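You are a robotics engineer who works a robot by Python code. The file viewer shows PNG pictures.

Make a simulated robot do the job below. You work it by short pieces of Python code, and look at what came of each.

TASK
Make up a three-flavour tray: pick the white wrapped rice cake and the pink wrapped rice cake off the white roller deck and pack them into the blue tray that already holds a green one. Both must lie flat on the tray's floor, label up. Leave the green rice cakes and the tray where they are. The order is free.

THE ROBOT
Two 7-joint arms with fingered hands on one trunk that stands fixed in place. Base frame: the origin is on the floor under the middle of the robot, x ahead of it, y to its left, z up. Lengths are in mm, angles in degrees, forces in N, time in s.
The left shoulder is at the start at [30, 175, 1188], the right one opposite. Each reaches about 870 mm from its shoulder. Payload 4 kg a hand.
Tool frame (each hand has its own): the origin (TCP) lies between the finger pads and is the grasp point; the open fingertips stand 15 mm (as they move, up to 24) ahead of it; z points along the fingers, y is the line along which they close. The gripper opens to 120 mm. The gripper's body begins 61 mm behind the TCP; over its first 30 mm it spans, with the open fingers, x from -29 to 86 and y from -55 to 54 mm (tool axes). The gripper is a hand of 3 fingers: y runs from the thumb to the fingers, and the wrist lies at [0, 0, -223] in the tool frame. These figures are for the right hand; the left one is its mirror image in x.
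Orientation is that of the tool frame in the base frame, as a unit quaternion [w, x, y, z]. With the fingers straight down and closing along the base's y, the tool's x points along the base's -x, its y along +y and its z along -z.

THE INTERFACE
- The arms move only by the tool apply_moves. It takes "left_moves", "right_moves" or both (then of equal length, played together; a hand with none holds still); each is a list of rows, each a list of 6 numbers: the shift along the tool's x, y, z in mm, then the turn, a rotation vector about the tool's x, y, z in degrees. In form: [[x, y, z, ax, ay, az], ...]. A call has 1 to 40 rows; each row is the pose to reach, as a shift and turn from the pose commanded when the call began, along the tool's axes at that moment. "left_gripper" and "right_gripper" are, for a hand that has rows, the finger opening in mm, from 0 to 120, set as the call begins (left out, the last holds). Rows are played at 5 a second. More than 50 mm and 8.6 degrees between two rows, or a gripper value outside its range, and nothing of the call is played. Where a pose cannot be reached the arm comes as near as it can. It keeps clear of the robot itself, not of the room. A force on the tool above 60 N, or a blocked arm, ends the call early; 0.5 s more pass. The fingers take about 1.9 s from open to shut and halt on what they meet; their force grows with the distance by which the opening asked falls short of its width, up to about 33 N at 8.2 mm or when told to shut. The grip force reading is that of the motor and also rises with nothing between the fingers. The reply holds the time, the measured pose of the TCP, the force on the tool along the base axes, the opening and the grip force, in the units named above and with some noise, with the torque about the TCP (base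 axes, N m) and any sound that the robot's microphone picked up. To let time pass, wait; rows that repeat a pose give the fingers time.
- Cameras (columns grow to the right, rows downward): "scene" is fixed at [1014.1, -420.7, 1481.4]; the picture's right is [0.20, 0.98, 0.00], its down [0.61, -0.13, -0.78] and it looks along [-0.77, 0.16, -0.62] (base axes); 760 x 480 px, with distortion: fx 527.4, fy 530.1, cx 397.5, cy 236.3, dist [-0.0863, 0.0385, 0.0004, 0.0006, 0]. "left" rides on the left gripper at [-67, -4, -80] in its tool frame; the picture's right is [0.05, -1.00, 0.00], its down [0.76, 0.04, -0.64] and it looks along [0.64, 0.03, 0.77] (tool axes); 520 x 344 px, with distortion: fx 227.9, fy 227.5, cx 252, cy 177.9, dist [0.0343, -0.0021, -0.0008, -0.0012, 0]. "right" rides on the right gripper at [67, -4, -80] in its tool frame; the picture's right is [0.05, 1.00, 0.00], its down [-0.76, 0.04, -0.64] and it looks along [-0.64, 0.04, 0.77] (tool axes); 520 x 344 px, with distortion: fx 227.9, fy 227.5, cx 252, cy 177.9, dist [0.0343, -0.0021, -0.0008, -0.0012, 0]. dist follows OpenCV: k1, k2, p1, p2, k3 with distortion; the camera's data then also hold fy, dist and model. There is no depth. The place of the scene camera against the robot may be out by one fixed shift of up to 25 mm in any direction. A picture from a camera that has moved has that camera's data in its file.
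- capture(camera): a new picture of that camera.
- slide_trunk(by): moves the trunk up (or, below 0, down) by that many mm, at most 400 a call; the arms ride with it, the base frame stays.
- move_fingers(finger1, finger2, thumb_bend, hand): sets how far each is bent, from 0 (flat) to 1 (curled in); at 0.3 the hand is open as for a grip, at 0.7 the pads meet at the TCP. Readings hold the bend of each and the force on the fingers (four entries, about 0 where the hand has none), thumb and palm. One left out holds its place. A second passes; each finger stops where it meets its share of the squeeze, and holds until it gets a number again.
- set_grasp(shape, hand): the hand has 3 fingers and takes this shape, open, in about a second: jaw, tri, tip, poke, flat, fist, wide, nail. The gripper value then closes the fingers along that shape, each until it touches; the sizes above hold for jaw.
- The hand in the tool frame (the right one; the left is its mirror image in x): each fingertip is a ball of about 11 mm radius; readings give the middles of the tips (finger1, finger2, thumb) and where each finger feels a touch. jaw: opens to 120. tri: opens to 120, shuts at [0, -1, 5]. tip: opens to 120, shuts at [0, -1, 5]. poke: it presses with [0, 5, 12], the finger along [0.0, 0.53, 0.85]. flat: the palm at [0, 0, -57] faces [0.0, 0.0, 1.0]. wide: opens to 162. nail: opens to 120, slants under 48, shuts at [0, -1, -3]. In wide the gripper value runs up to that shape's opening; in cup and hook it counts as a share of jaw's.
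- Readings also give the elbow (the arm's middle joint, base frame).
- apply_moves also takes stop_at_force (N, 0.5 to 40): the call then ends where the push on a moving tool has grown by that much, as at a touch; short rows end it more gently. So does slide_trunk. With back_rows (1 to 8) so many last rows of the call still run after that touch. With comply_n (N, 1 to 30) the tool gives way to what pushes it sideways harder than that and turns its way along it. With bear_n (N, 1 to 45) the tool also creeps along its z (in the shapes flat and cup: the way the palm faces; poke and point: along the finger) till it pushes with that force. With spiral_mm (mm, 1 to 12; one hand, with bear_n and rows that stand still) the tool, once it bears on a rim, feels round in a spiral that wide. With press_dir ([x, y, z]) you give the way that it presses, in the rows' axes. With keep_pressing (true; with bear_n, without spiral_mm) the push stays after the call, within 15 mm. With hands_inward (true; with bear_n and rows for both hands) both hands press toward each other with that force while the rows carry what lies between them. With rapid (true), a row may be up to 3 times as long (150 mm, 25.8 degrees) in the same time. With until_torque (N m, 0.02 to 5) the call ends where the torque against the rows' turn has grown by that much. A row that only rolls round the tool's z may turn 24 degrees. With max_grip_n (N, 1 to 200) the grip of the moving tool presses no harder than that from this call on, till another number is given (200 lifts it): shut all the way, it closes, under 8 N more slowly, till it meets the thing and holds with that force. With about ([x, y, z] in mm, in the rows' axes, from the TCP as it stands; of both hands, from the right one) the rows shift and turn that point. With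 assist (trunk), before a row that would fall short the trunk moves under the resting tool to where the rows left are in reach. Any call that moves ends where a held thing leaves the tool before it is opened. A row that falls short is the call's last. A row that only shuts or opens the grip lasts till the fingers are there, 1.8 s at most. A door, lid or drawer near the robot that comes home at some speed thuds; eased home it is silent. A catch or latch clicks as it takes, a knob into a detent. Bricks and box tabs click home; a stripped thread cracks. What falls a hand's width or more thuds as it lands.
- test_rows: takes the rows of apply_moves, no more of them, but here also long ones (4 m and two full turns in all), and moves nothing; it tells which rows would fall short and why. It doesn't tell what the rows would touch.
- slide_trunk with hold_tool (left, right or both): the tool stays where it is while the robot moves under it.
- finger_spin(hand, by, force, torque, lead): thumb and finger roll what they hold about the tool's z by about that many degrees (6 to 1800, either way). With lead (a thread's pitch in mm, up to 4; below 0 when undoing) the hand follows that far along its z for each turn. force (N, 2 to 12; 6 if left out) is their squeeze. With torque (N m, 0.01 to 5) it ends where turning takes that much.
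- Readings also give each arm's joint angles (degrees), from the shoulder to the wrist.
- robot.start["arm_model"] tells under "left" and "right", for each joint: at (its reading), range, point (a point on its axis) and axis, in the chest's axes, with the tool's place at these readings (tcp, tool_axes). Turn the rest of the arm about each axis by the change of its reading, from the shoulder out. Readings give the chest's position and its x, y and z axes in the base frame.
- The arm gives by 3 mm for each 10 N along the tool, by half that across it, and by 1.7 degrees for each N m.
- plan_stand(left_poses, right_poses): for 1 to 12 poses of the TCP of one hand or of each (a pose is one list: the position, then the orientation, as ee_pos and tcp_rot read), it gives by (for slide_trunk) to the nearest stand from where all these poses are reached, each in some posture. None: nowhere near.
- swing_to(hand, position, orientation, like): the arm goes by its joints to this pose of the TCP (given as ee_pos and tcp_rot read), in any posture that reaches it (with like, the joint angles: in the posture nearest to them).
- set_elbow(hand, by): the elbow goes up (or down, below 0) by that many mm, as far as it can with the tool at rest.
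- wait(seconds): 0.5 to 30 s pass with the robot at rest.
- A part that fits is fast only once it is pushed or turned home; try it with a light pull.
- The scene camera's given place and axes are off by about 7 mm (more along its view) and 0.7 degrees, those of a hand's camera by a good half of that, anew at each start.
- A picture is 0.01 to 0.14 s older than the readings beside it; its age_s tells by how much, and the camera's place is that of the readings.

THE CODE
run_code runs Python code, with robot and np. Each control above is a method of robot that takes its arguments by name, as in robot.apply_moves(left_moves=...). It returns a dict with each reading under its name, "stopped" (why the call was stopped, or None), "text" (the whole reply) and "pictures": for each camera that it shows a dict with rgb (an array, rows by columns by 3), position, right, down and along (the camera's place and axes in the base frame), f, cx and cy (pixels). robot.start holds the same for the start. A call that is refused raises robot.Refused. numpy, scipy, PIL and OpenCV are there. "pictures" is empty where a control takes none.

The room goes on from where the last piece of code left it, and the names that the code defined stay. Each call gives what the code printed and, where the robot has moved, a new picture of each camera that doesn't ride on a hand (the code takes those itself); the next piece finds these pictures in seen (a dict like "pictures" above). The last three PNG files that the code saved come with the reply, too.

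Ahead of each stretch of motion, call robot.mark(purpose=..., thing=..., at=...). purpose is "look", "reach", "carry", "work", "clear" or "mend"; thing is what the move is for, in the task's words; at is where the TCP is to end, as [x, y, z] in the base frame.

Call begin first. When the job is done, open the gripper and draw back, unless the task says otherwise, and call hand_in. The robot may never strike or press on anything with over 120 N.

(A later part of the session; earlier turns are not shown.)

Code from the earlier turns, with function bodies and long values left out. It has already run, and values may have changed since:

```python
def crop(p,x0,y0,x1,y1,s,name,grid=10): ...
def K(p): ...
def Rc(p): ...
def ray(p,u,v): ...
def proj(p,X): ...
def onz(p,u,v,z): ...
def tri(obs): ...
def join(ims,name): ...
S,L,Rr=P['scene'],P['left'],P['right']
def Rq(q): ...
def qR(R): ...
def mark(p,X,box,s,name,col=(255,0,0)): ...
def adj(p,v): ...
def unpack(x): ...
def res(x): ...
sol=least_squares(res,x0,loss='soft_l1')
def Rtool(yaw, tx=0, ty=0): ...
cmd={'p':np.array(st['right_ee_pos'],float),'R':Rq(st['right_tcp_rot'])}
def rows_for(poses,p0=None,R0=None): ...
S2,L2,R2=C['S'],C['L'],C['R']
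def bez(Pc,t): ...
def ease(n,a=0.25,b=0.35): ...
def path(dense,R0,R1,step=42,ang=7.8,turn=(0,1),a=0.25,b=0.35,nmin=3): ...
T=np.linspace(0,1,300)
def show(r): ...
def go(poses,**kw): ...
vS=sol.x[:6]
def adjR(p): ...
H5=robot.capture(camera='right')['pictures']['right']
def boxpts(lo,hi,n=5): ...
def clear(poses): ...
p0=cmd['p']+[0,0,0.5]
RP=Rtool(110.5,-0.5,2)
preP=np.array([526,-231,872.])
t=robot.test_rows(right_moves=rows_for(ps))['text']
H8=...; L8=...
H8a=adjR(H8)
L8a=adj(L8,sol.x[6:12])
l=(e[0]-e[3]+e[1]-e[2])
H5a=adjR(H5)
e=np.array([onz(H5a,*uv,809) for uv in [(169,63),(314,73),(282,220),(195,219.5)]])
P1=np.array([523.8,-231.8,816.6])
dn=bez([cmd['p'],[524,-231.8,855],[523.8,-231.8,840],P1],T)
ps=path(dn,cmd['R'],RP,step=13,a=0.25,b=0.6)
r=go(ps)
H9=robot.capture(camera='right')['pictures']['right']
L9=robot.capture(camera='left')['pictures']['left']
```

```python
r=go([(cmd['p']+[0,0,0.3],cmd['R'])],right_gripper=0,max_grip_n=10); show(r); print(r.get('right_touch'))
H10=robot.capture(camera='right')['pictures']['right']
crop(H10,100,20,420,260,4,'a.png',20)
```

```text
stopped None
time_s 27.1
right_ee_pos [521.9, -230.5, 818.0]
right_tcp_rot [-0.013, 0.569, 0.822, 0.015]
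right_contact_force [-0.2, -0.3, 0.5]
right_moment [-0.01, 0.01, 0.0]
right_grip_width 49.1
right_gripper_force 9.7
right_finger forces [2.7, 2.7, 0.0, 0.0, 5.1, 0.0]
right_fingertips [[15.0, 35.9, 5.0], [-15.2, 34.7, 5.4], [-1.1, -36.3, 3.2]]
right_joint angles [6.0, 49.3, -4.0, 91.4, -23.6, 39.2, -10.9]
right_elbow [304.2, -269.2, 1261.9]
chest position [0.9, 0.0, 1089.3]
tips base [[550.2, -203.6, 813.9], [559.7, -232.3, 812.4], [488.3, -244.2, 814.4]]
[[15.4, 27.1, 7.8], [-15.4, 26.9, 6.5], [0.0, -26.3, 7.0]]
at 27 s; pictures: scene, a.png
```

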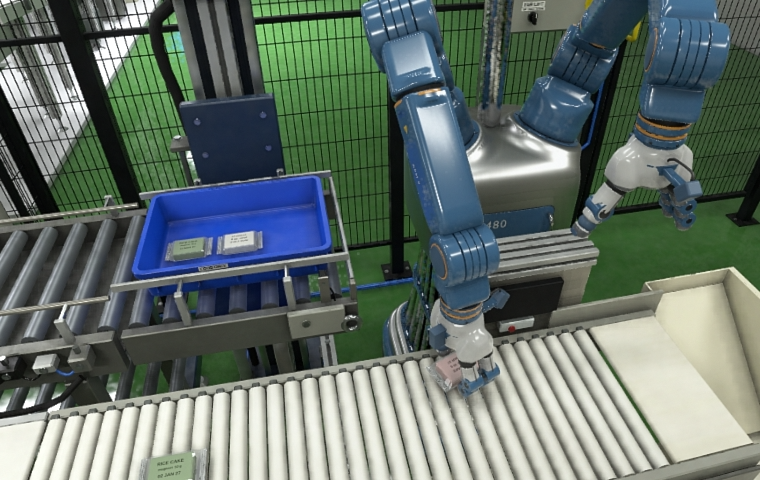

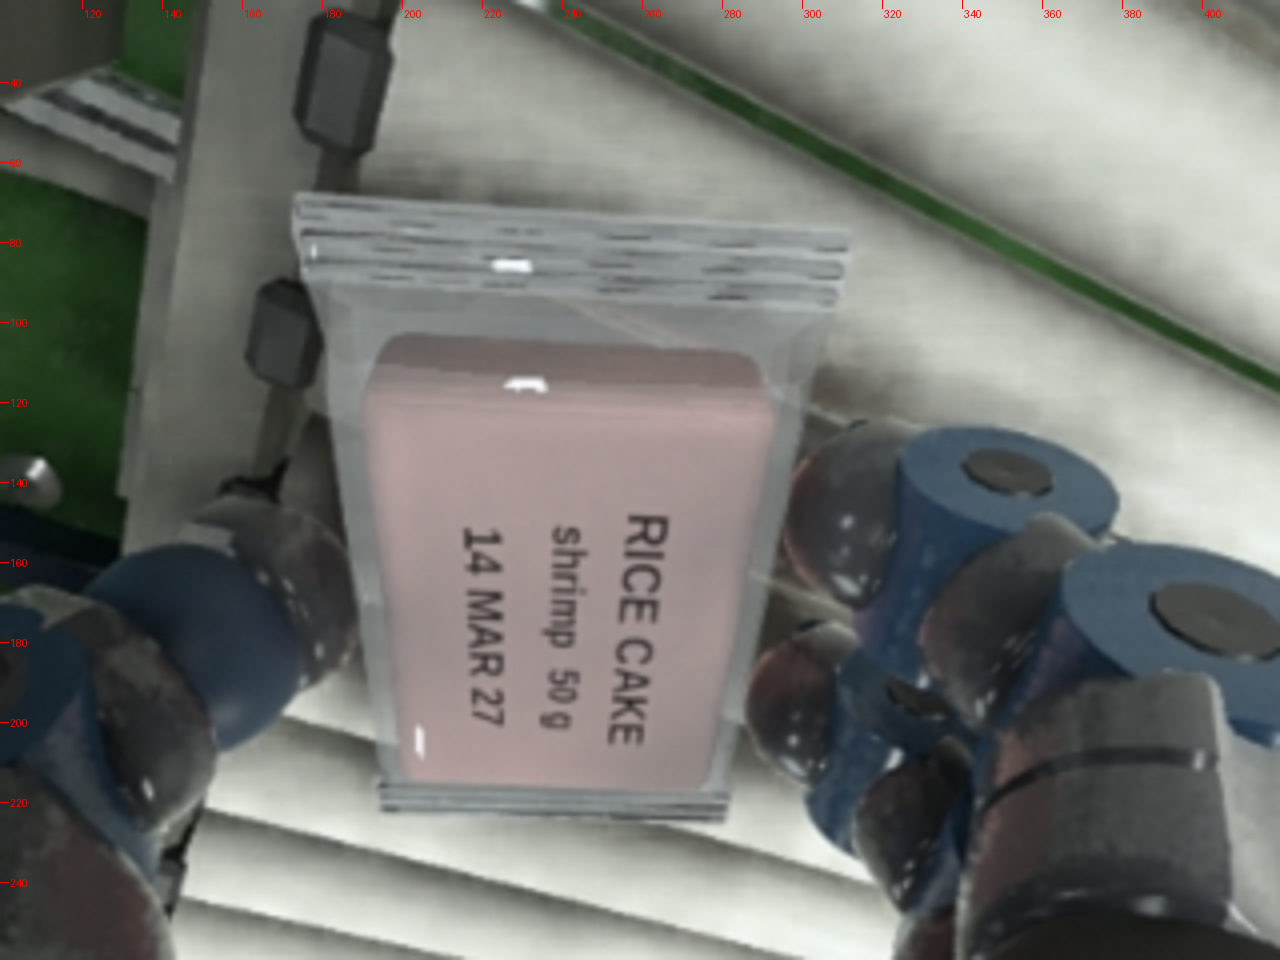

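```python
Sn=adj(seen['scene'],vS)
print('white ends in tray',onz(Sn,217,250,826),onz(Sn,262,239,826))
RT2=Rtool(91,-0.5,2); TP=np.array([151,-470,841.])
cmd['p']=np.array(r['right_ee_pos'],float)+[0.5,-0.4,-0.5]; p0=cmd['p']
dn=bez([p0,p0+[6,-3,110],[545,-330,1000],[190,-480,1050],[151,-472,960],TP],T)
ps=path(dn,cmd['R'],RT2,step=40,turn=(0.12,0.8),a=0.3,b=0.42)
print(np.array([p for p,_ in ps]).round()); print(clear(ps), clear([(TP-[0,0,8],RT2)]))
t=robot.test_rows(right_moves=rows_for(ps))['text']; print(len(ps),t)
if 'every row is in reach' in t and min(clear(ps).values())>9:
    robot.mark(purpose='carry',thing='pink wrapped rice cake',at=[151,-470,834])
    r=go(ps); show(r)
    H11=robot.capture(camera='right')['pictures']['right']
    crop(H11,0,0,520,344,3,'a.png',20)
    crop(robot.capture(camera='scene')['pictures']['scene'],120,140,360,310,5,'b.png',20)
```

```text
white ends in tray [ 168.95 -609.78  826.  ] [ 153.05 -522.6   826.  ]
[[ 523. -231.  822.]
 [ 523. -232.  836.]
 [ 524. -237.  857.]
 [ 521. -248.  884.]
 [ 511. -265.  911.]
 [ 493. -287.  935.]
 [ 468. -310.  954.]
 [ 440. -332.  968.]
 [ 409. -354.  978.]
 [ 377. -374.  985.]
 [ 343. -393.  988.]
 [ 309. -411.  989.]
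 [ 274. -428.  985.]
 [ 240. -443.  977.]
 [ 208. -455.  963.]
 [ 182. -464.  942.]
 [ 165. -469.  917.]
 [ 156. -470.  892.]
 [ 152. -470.  870.]
 [ 151. -470.  854.]
 [ 151. -470.  844.]
 [ 151. -470.  841.]]
{'boxtop': np.float64(11.5), 'panel': np.float64(12.0), 'trayfront': np.float64(47.1), 'traywall+y': np.float64(30.3), 'left': np.float64(84.2)} {'boxtop': np.float64(276.0), 'panel': np.float64(333.9), 'trayfront': np.float64(58.4), 'traywall+y': np.float64(22.3), 'left': np.float64(435.3)}
22 every row is in reach
right fingertips at the last pose, as now bent (base frame): [[186.0, -455.0, 836.0], [186.0, -485.0, 835.0], [115.0, -471.0, 836.0]]
stopped None
time_s 31.9
right_ee_pos [149.0, -472.1, 842.4]
right_tcp_rot [-0.009, 0.7, 0.714, 0.018]
right_contact_force [-0.4, 0.0, -1.8]
right_moment [-0.03, -0.02, 0.01]
right_grip_width 48.1
right_gripper_force 9.9
right_finger forces [3.3, 3.9, 0.1, 0.1, 7.3, 0.1]
right_fingertips [[14.5, 33.8, 5.7], [-15.0, 33.5, 5.2], [-1.1, -36.3, 3.2]]
right_joint angles [47.3, 15.1, -23.5, 131.8, 1.4, 17.4, -71.8]
right_elbow [99.8, -376.9, 1351.6]
chest position [0.7, -0.1, 1089.3]
tips base [[182.6, -456.7, 837.7], [182.9, -486.2, 837.1], [112.8, -473.8, 838.7]]
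at 32 s; pictures: scene, a.png, b.png
```

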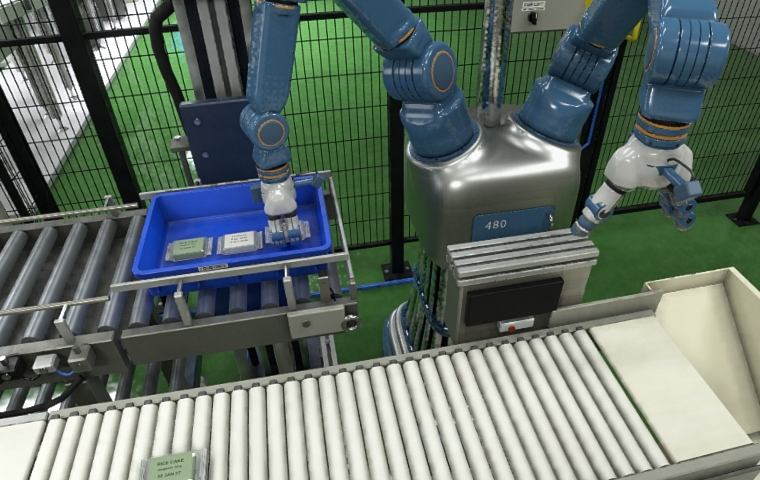

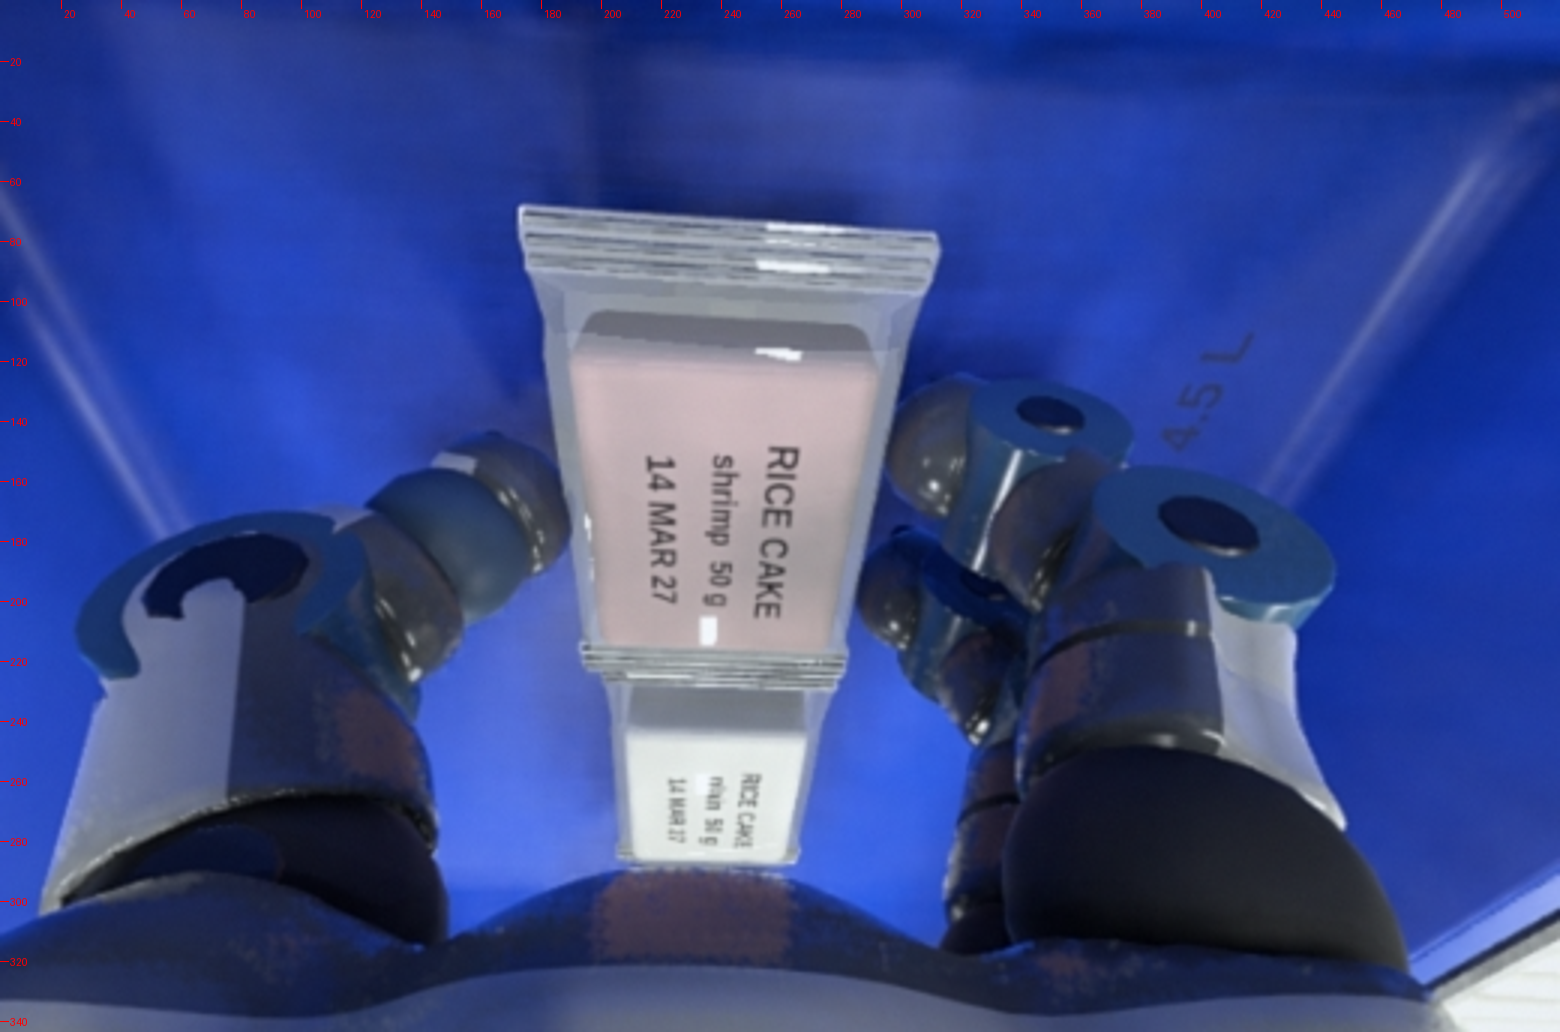

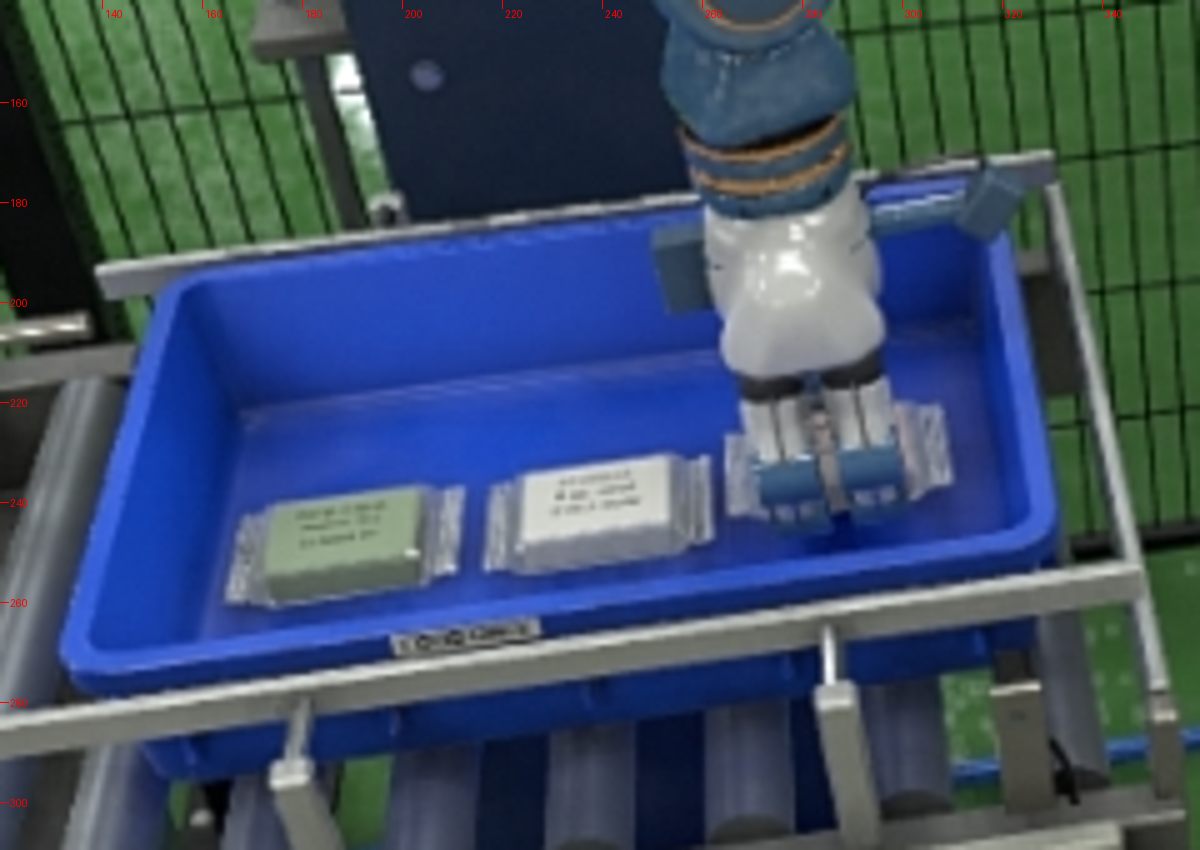

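```python
zs=[838.5,836.3,834.8,833.6,832.4,831.2,830,828.8,827.6,826.4]
ps=[(np.array([152,-468,z]),RT2) for z in zs]
r=go(ps,stop_at_force=2.5); show(r)
H12=robot.capture(camera='right')['pictures']['right']
crop(H12,100,0,420,300,4,'a.png',20)
```

```text
stopped stopped in row 7 (right hand): the force on the tool changed by as much as was asked; the commanded pose now lies on the row's line, as far along as the tool got
time_s 33.8
right_ee_pos [152.9, -470.1, 832.6]
right_tcp_rot [-0.009, 0.7, 0.714, 0.018]
right_contact_force [-0.5, -0.2, 2.0]
right_moment [-0.01, 0.02, 0.01]
right_grip_width 48.1
right_gripper_force 10.0
right_finger forces [3.6, 4.5, 0.1, 0.0, 8.6, 0.1]
right_fingertips [[14.5, 33.8, 5.7], [-15.0, 33.5, 5.2], [-1.1, -36.3, 3.2]]
right_joint angles [47.8, 16.8, -22.6, 131.9, 2.2, 15.6, -72.0]
right_elbow [107.0, -376.5, 1345.8]
chest position [0.7, 0.1, 1089.3]
tips base [[186.5, -454.7, 827.9], [186.8, -484.2, 827.3], [116.7, -471.8, 828.9]]
at 34 s; pictures: scene, a.png
```

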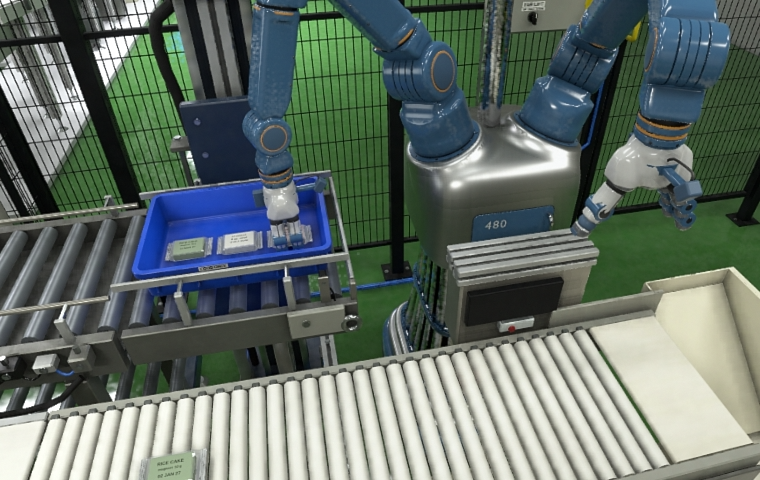

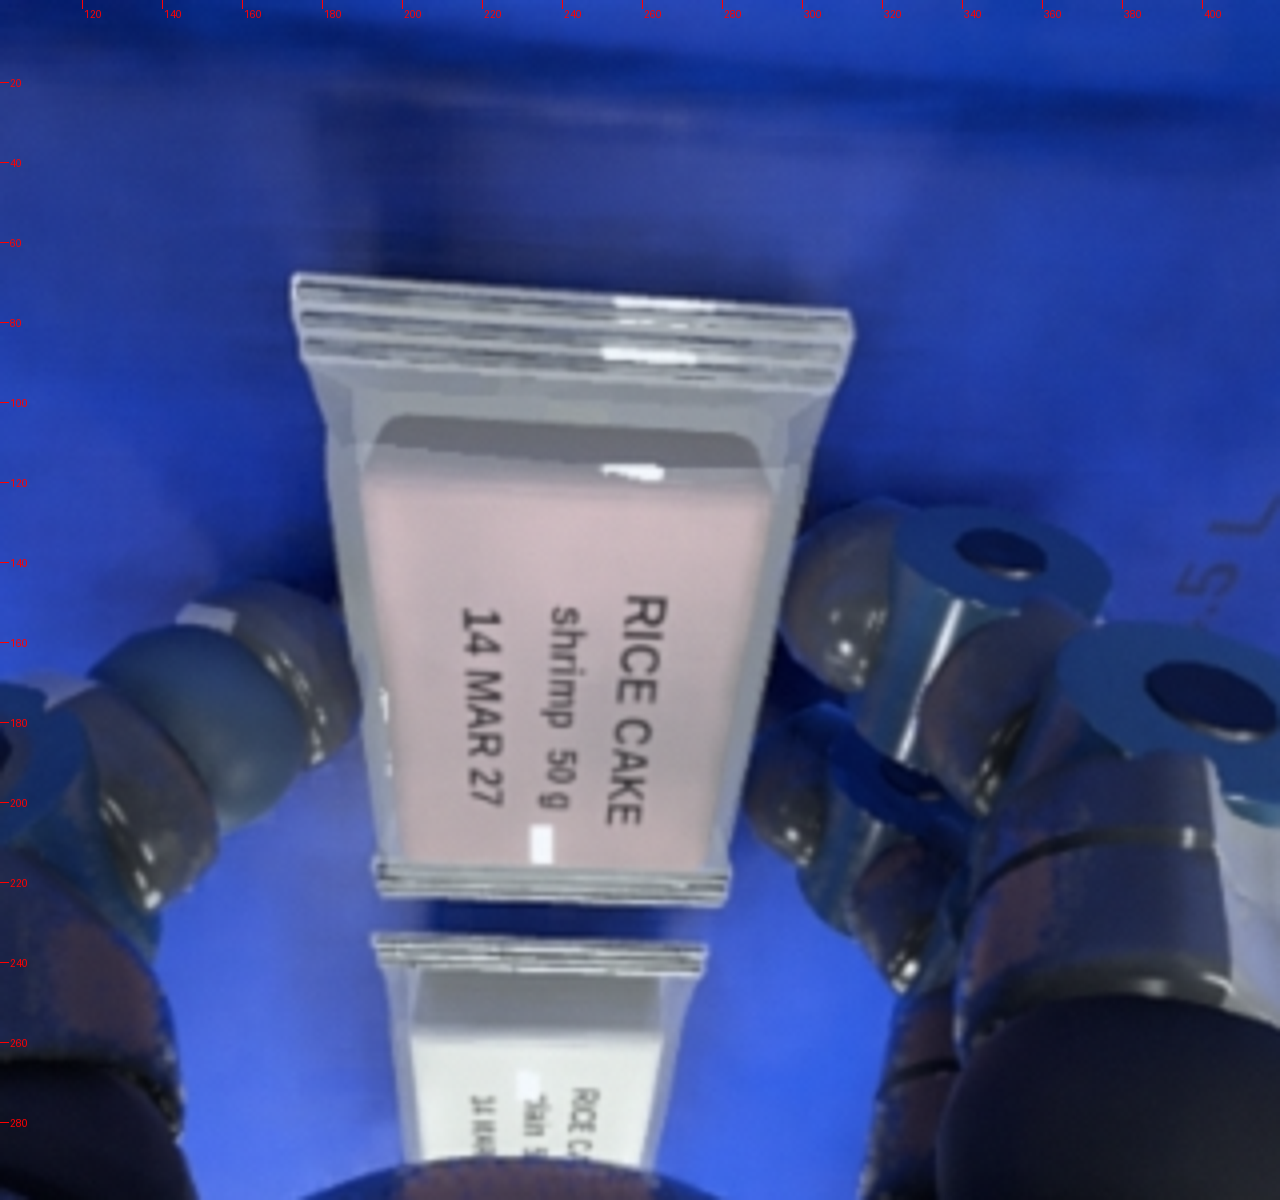

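```python
p0=cmd['p']+[0,0,0.7]; END=np.array([155,-490,1000.])
ps=path(bez([p0,p0+[0,0,90],END],T),cmd['R'],cmd['R'],step=35,a=0.45,b=0.4)
t=robot.test_rows(right_moves=rows_for(ps))['text']; print(len(ps),t)
if 'every row is in reach' in t:
    robot.mark(purpose='clear',thing='pink wrapped rice cake',at=[float(v) for v in END])
    r=go([(p0,cmd['R'])],right_gripper=70); print(r['stopped'],r['right_grip_width'],r['right_finger forces'])
    if r['right_grip_width']>62:
        r=go(ps); show(r)
        H13=robot.capture(camera='right')['pictures']['right']
        Sf=robot.capture(camera='scene')['pictures']['scene']
        crop(H13,0,0,520,344,3,'a.png',20)
        join([crop(S,120,160,360,310,4,None,20),crop(Sf,120,160,360,310,4,None,20)],'b.png')
        join([crop(S,120,420,240,480,6,None,20),crop(Sf,120,420,240,480,6,None,20)],'c.png')
```

```text
7 every row is in reach
right fingertips at the last pose, as now bent (base frame): [[188.0, -473.0, 995.0], [189.0, -503.0, 994.0], [118.0, -489.0, 996.0]]
None 69.0 [0.1, 0.0, 0.0, 0.0, 0.1, 0.0]
stopped None
time_s 36.9
right_ee_pos [151.8, -487.3, 998.3]
right_tcp_rot [-0.009, 0.7, 0.714, 0.018]
right_contact_force [-0.5, -0.4, -1.0]
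right_moment [-0.01, 0.0, -0.05]
right_grip_width 69.7
right_gripper_force 0.1
right_finger forces [0.0, 0.1, 0.0, 0.0, 0.0, 0.0]
right_fingertips [[14.9, 44.2, 5.0], [-14.2, 44.9, 5.6], [-0.6, -46.4, 3.3]]
right_joint angles [35.9, -8.6, -26.5, 123.3, -15.0, 49.0, -55.7]
right_elbow [3.8, -293.8, 1403.7]
chest position [0.7, 0.0, 1089.3]
tips base [[195.8, -471.4, 994.4], [197.0, -500.4, 992.8], [105.5, -488.7, 994.4]]
at 37 s; pictures: scene, a.png, b.png, c.png
```

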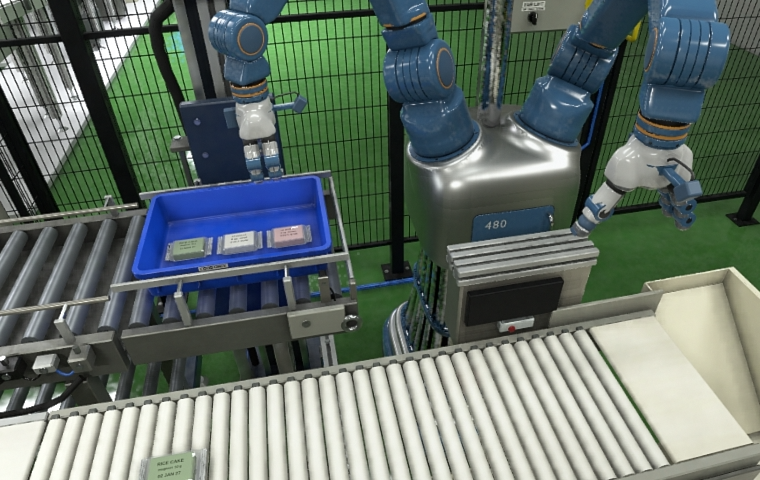

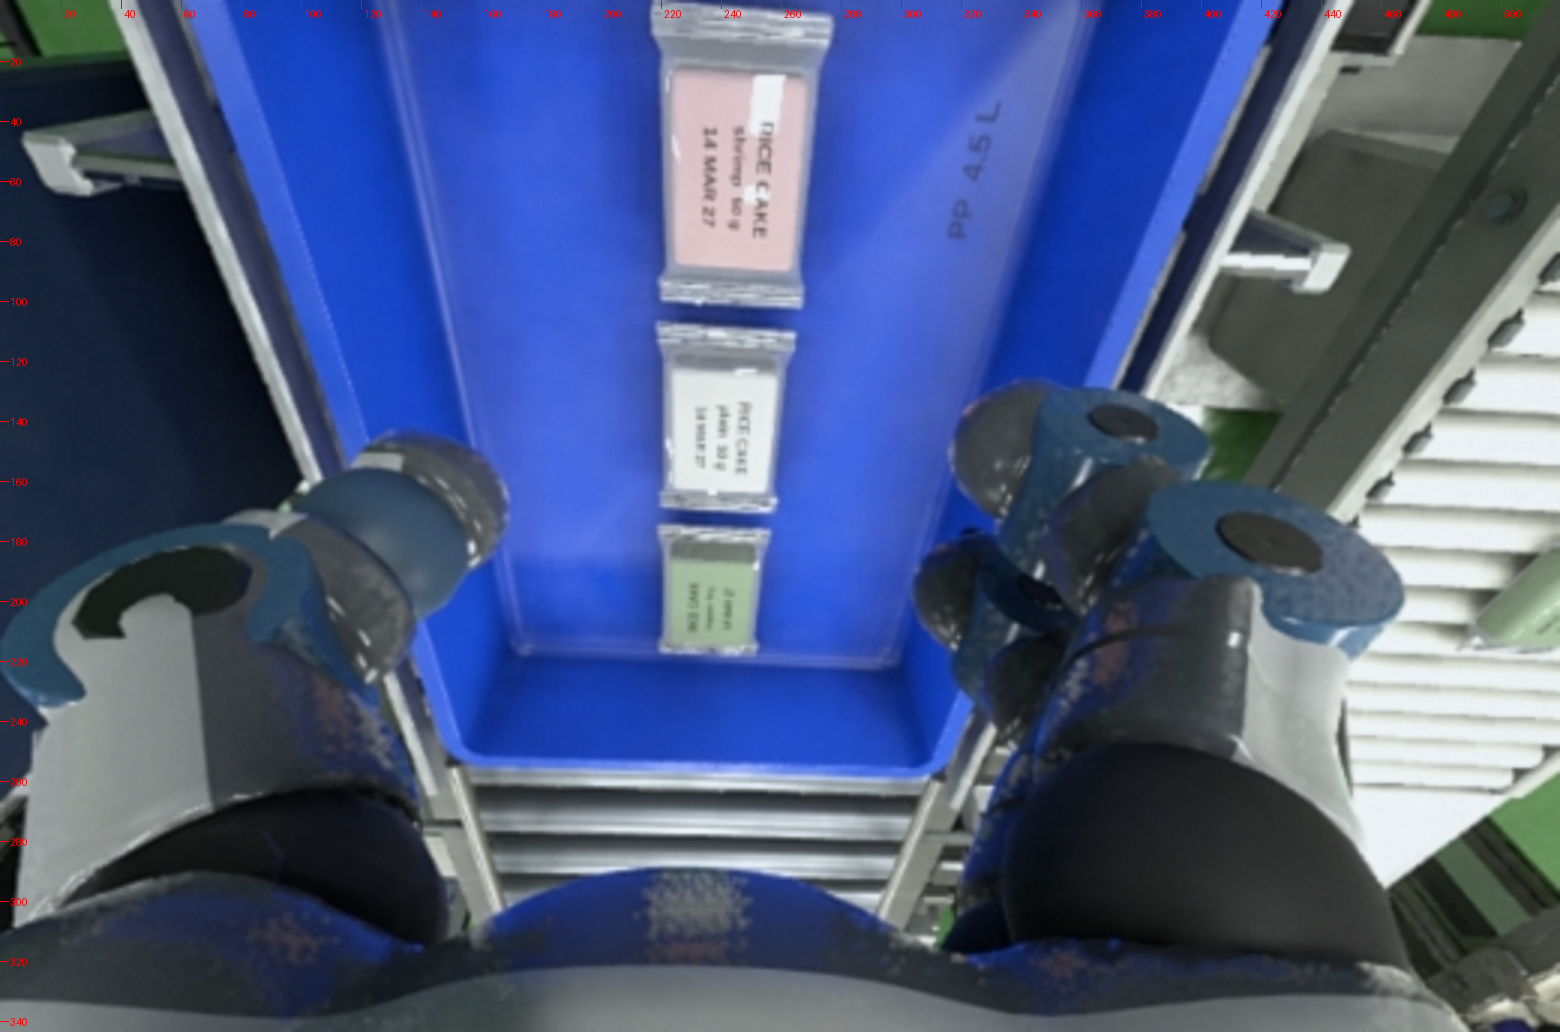

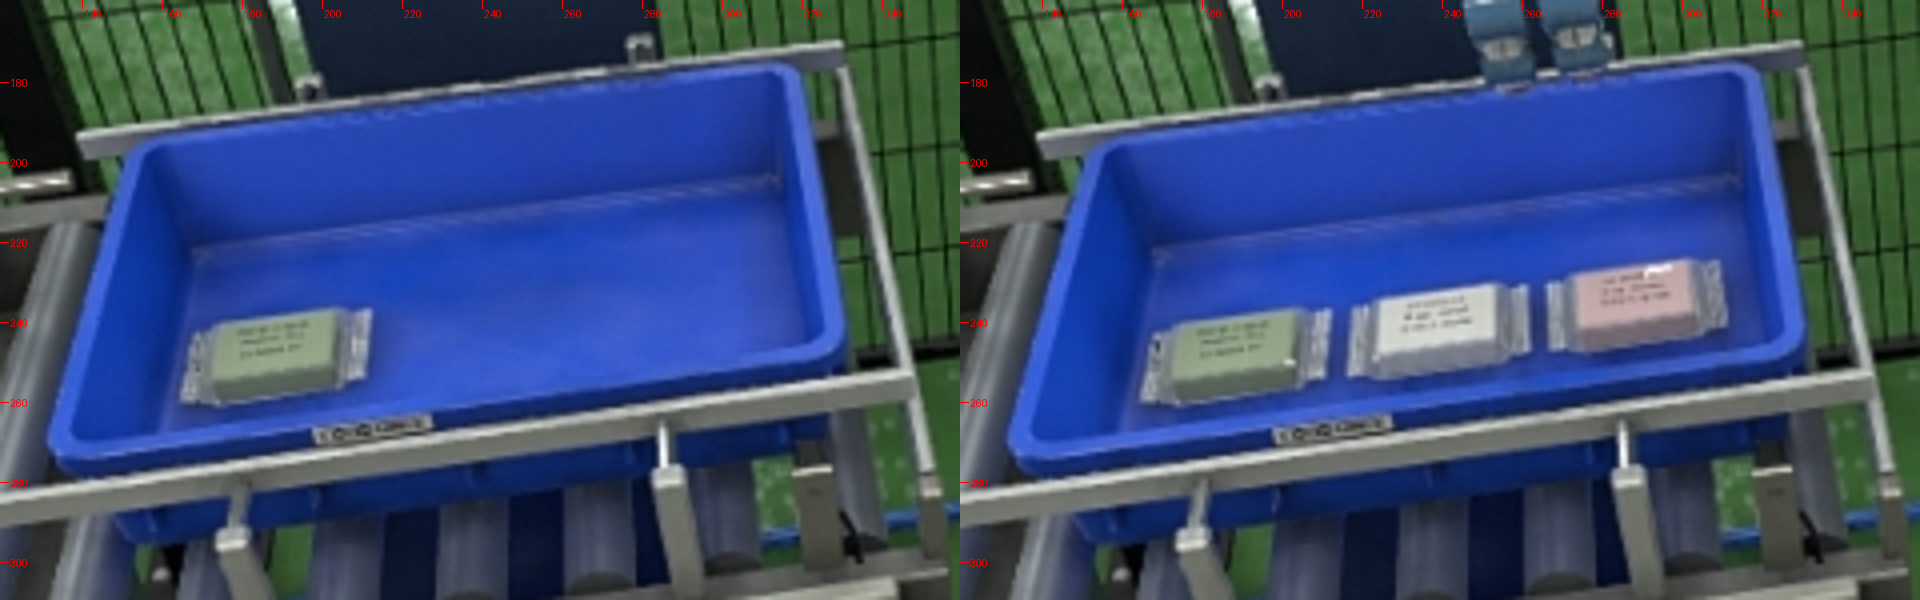

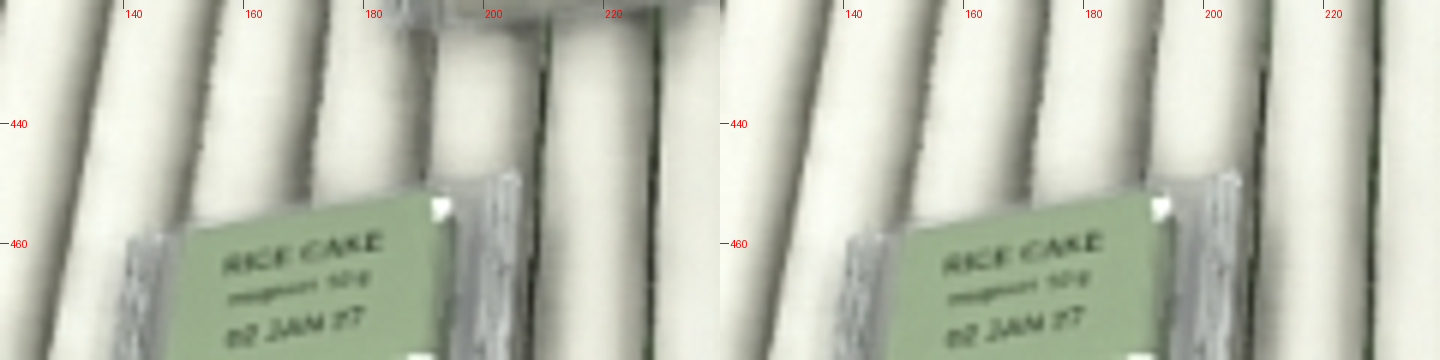

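Request:
hand_in()

```text
Handed in.
```

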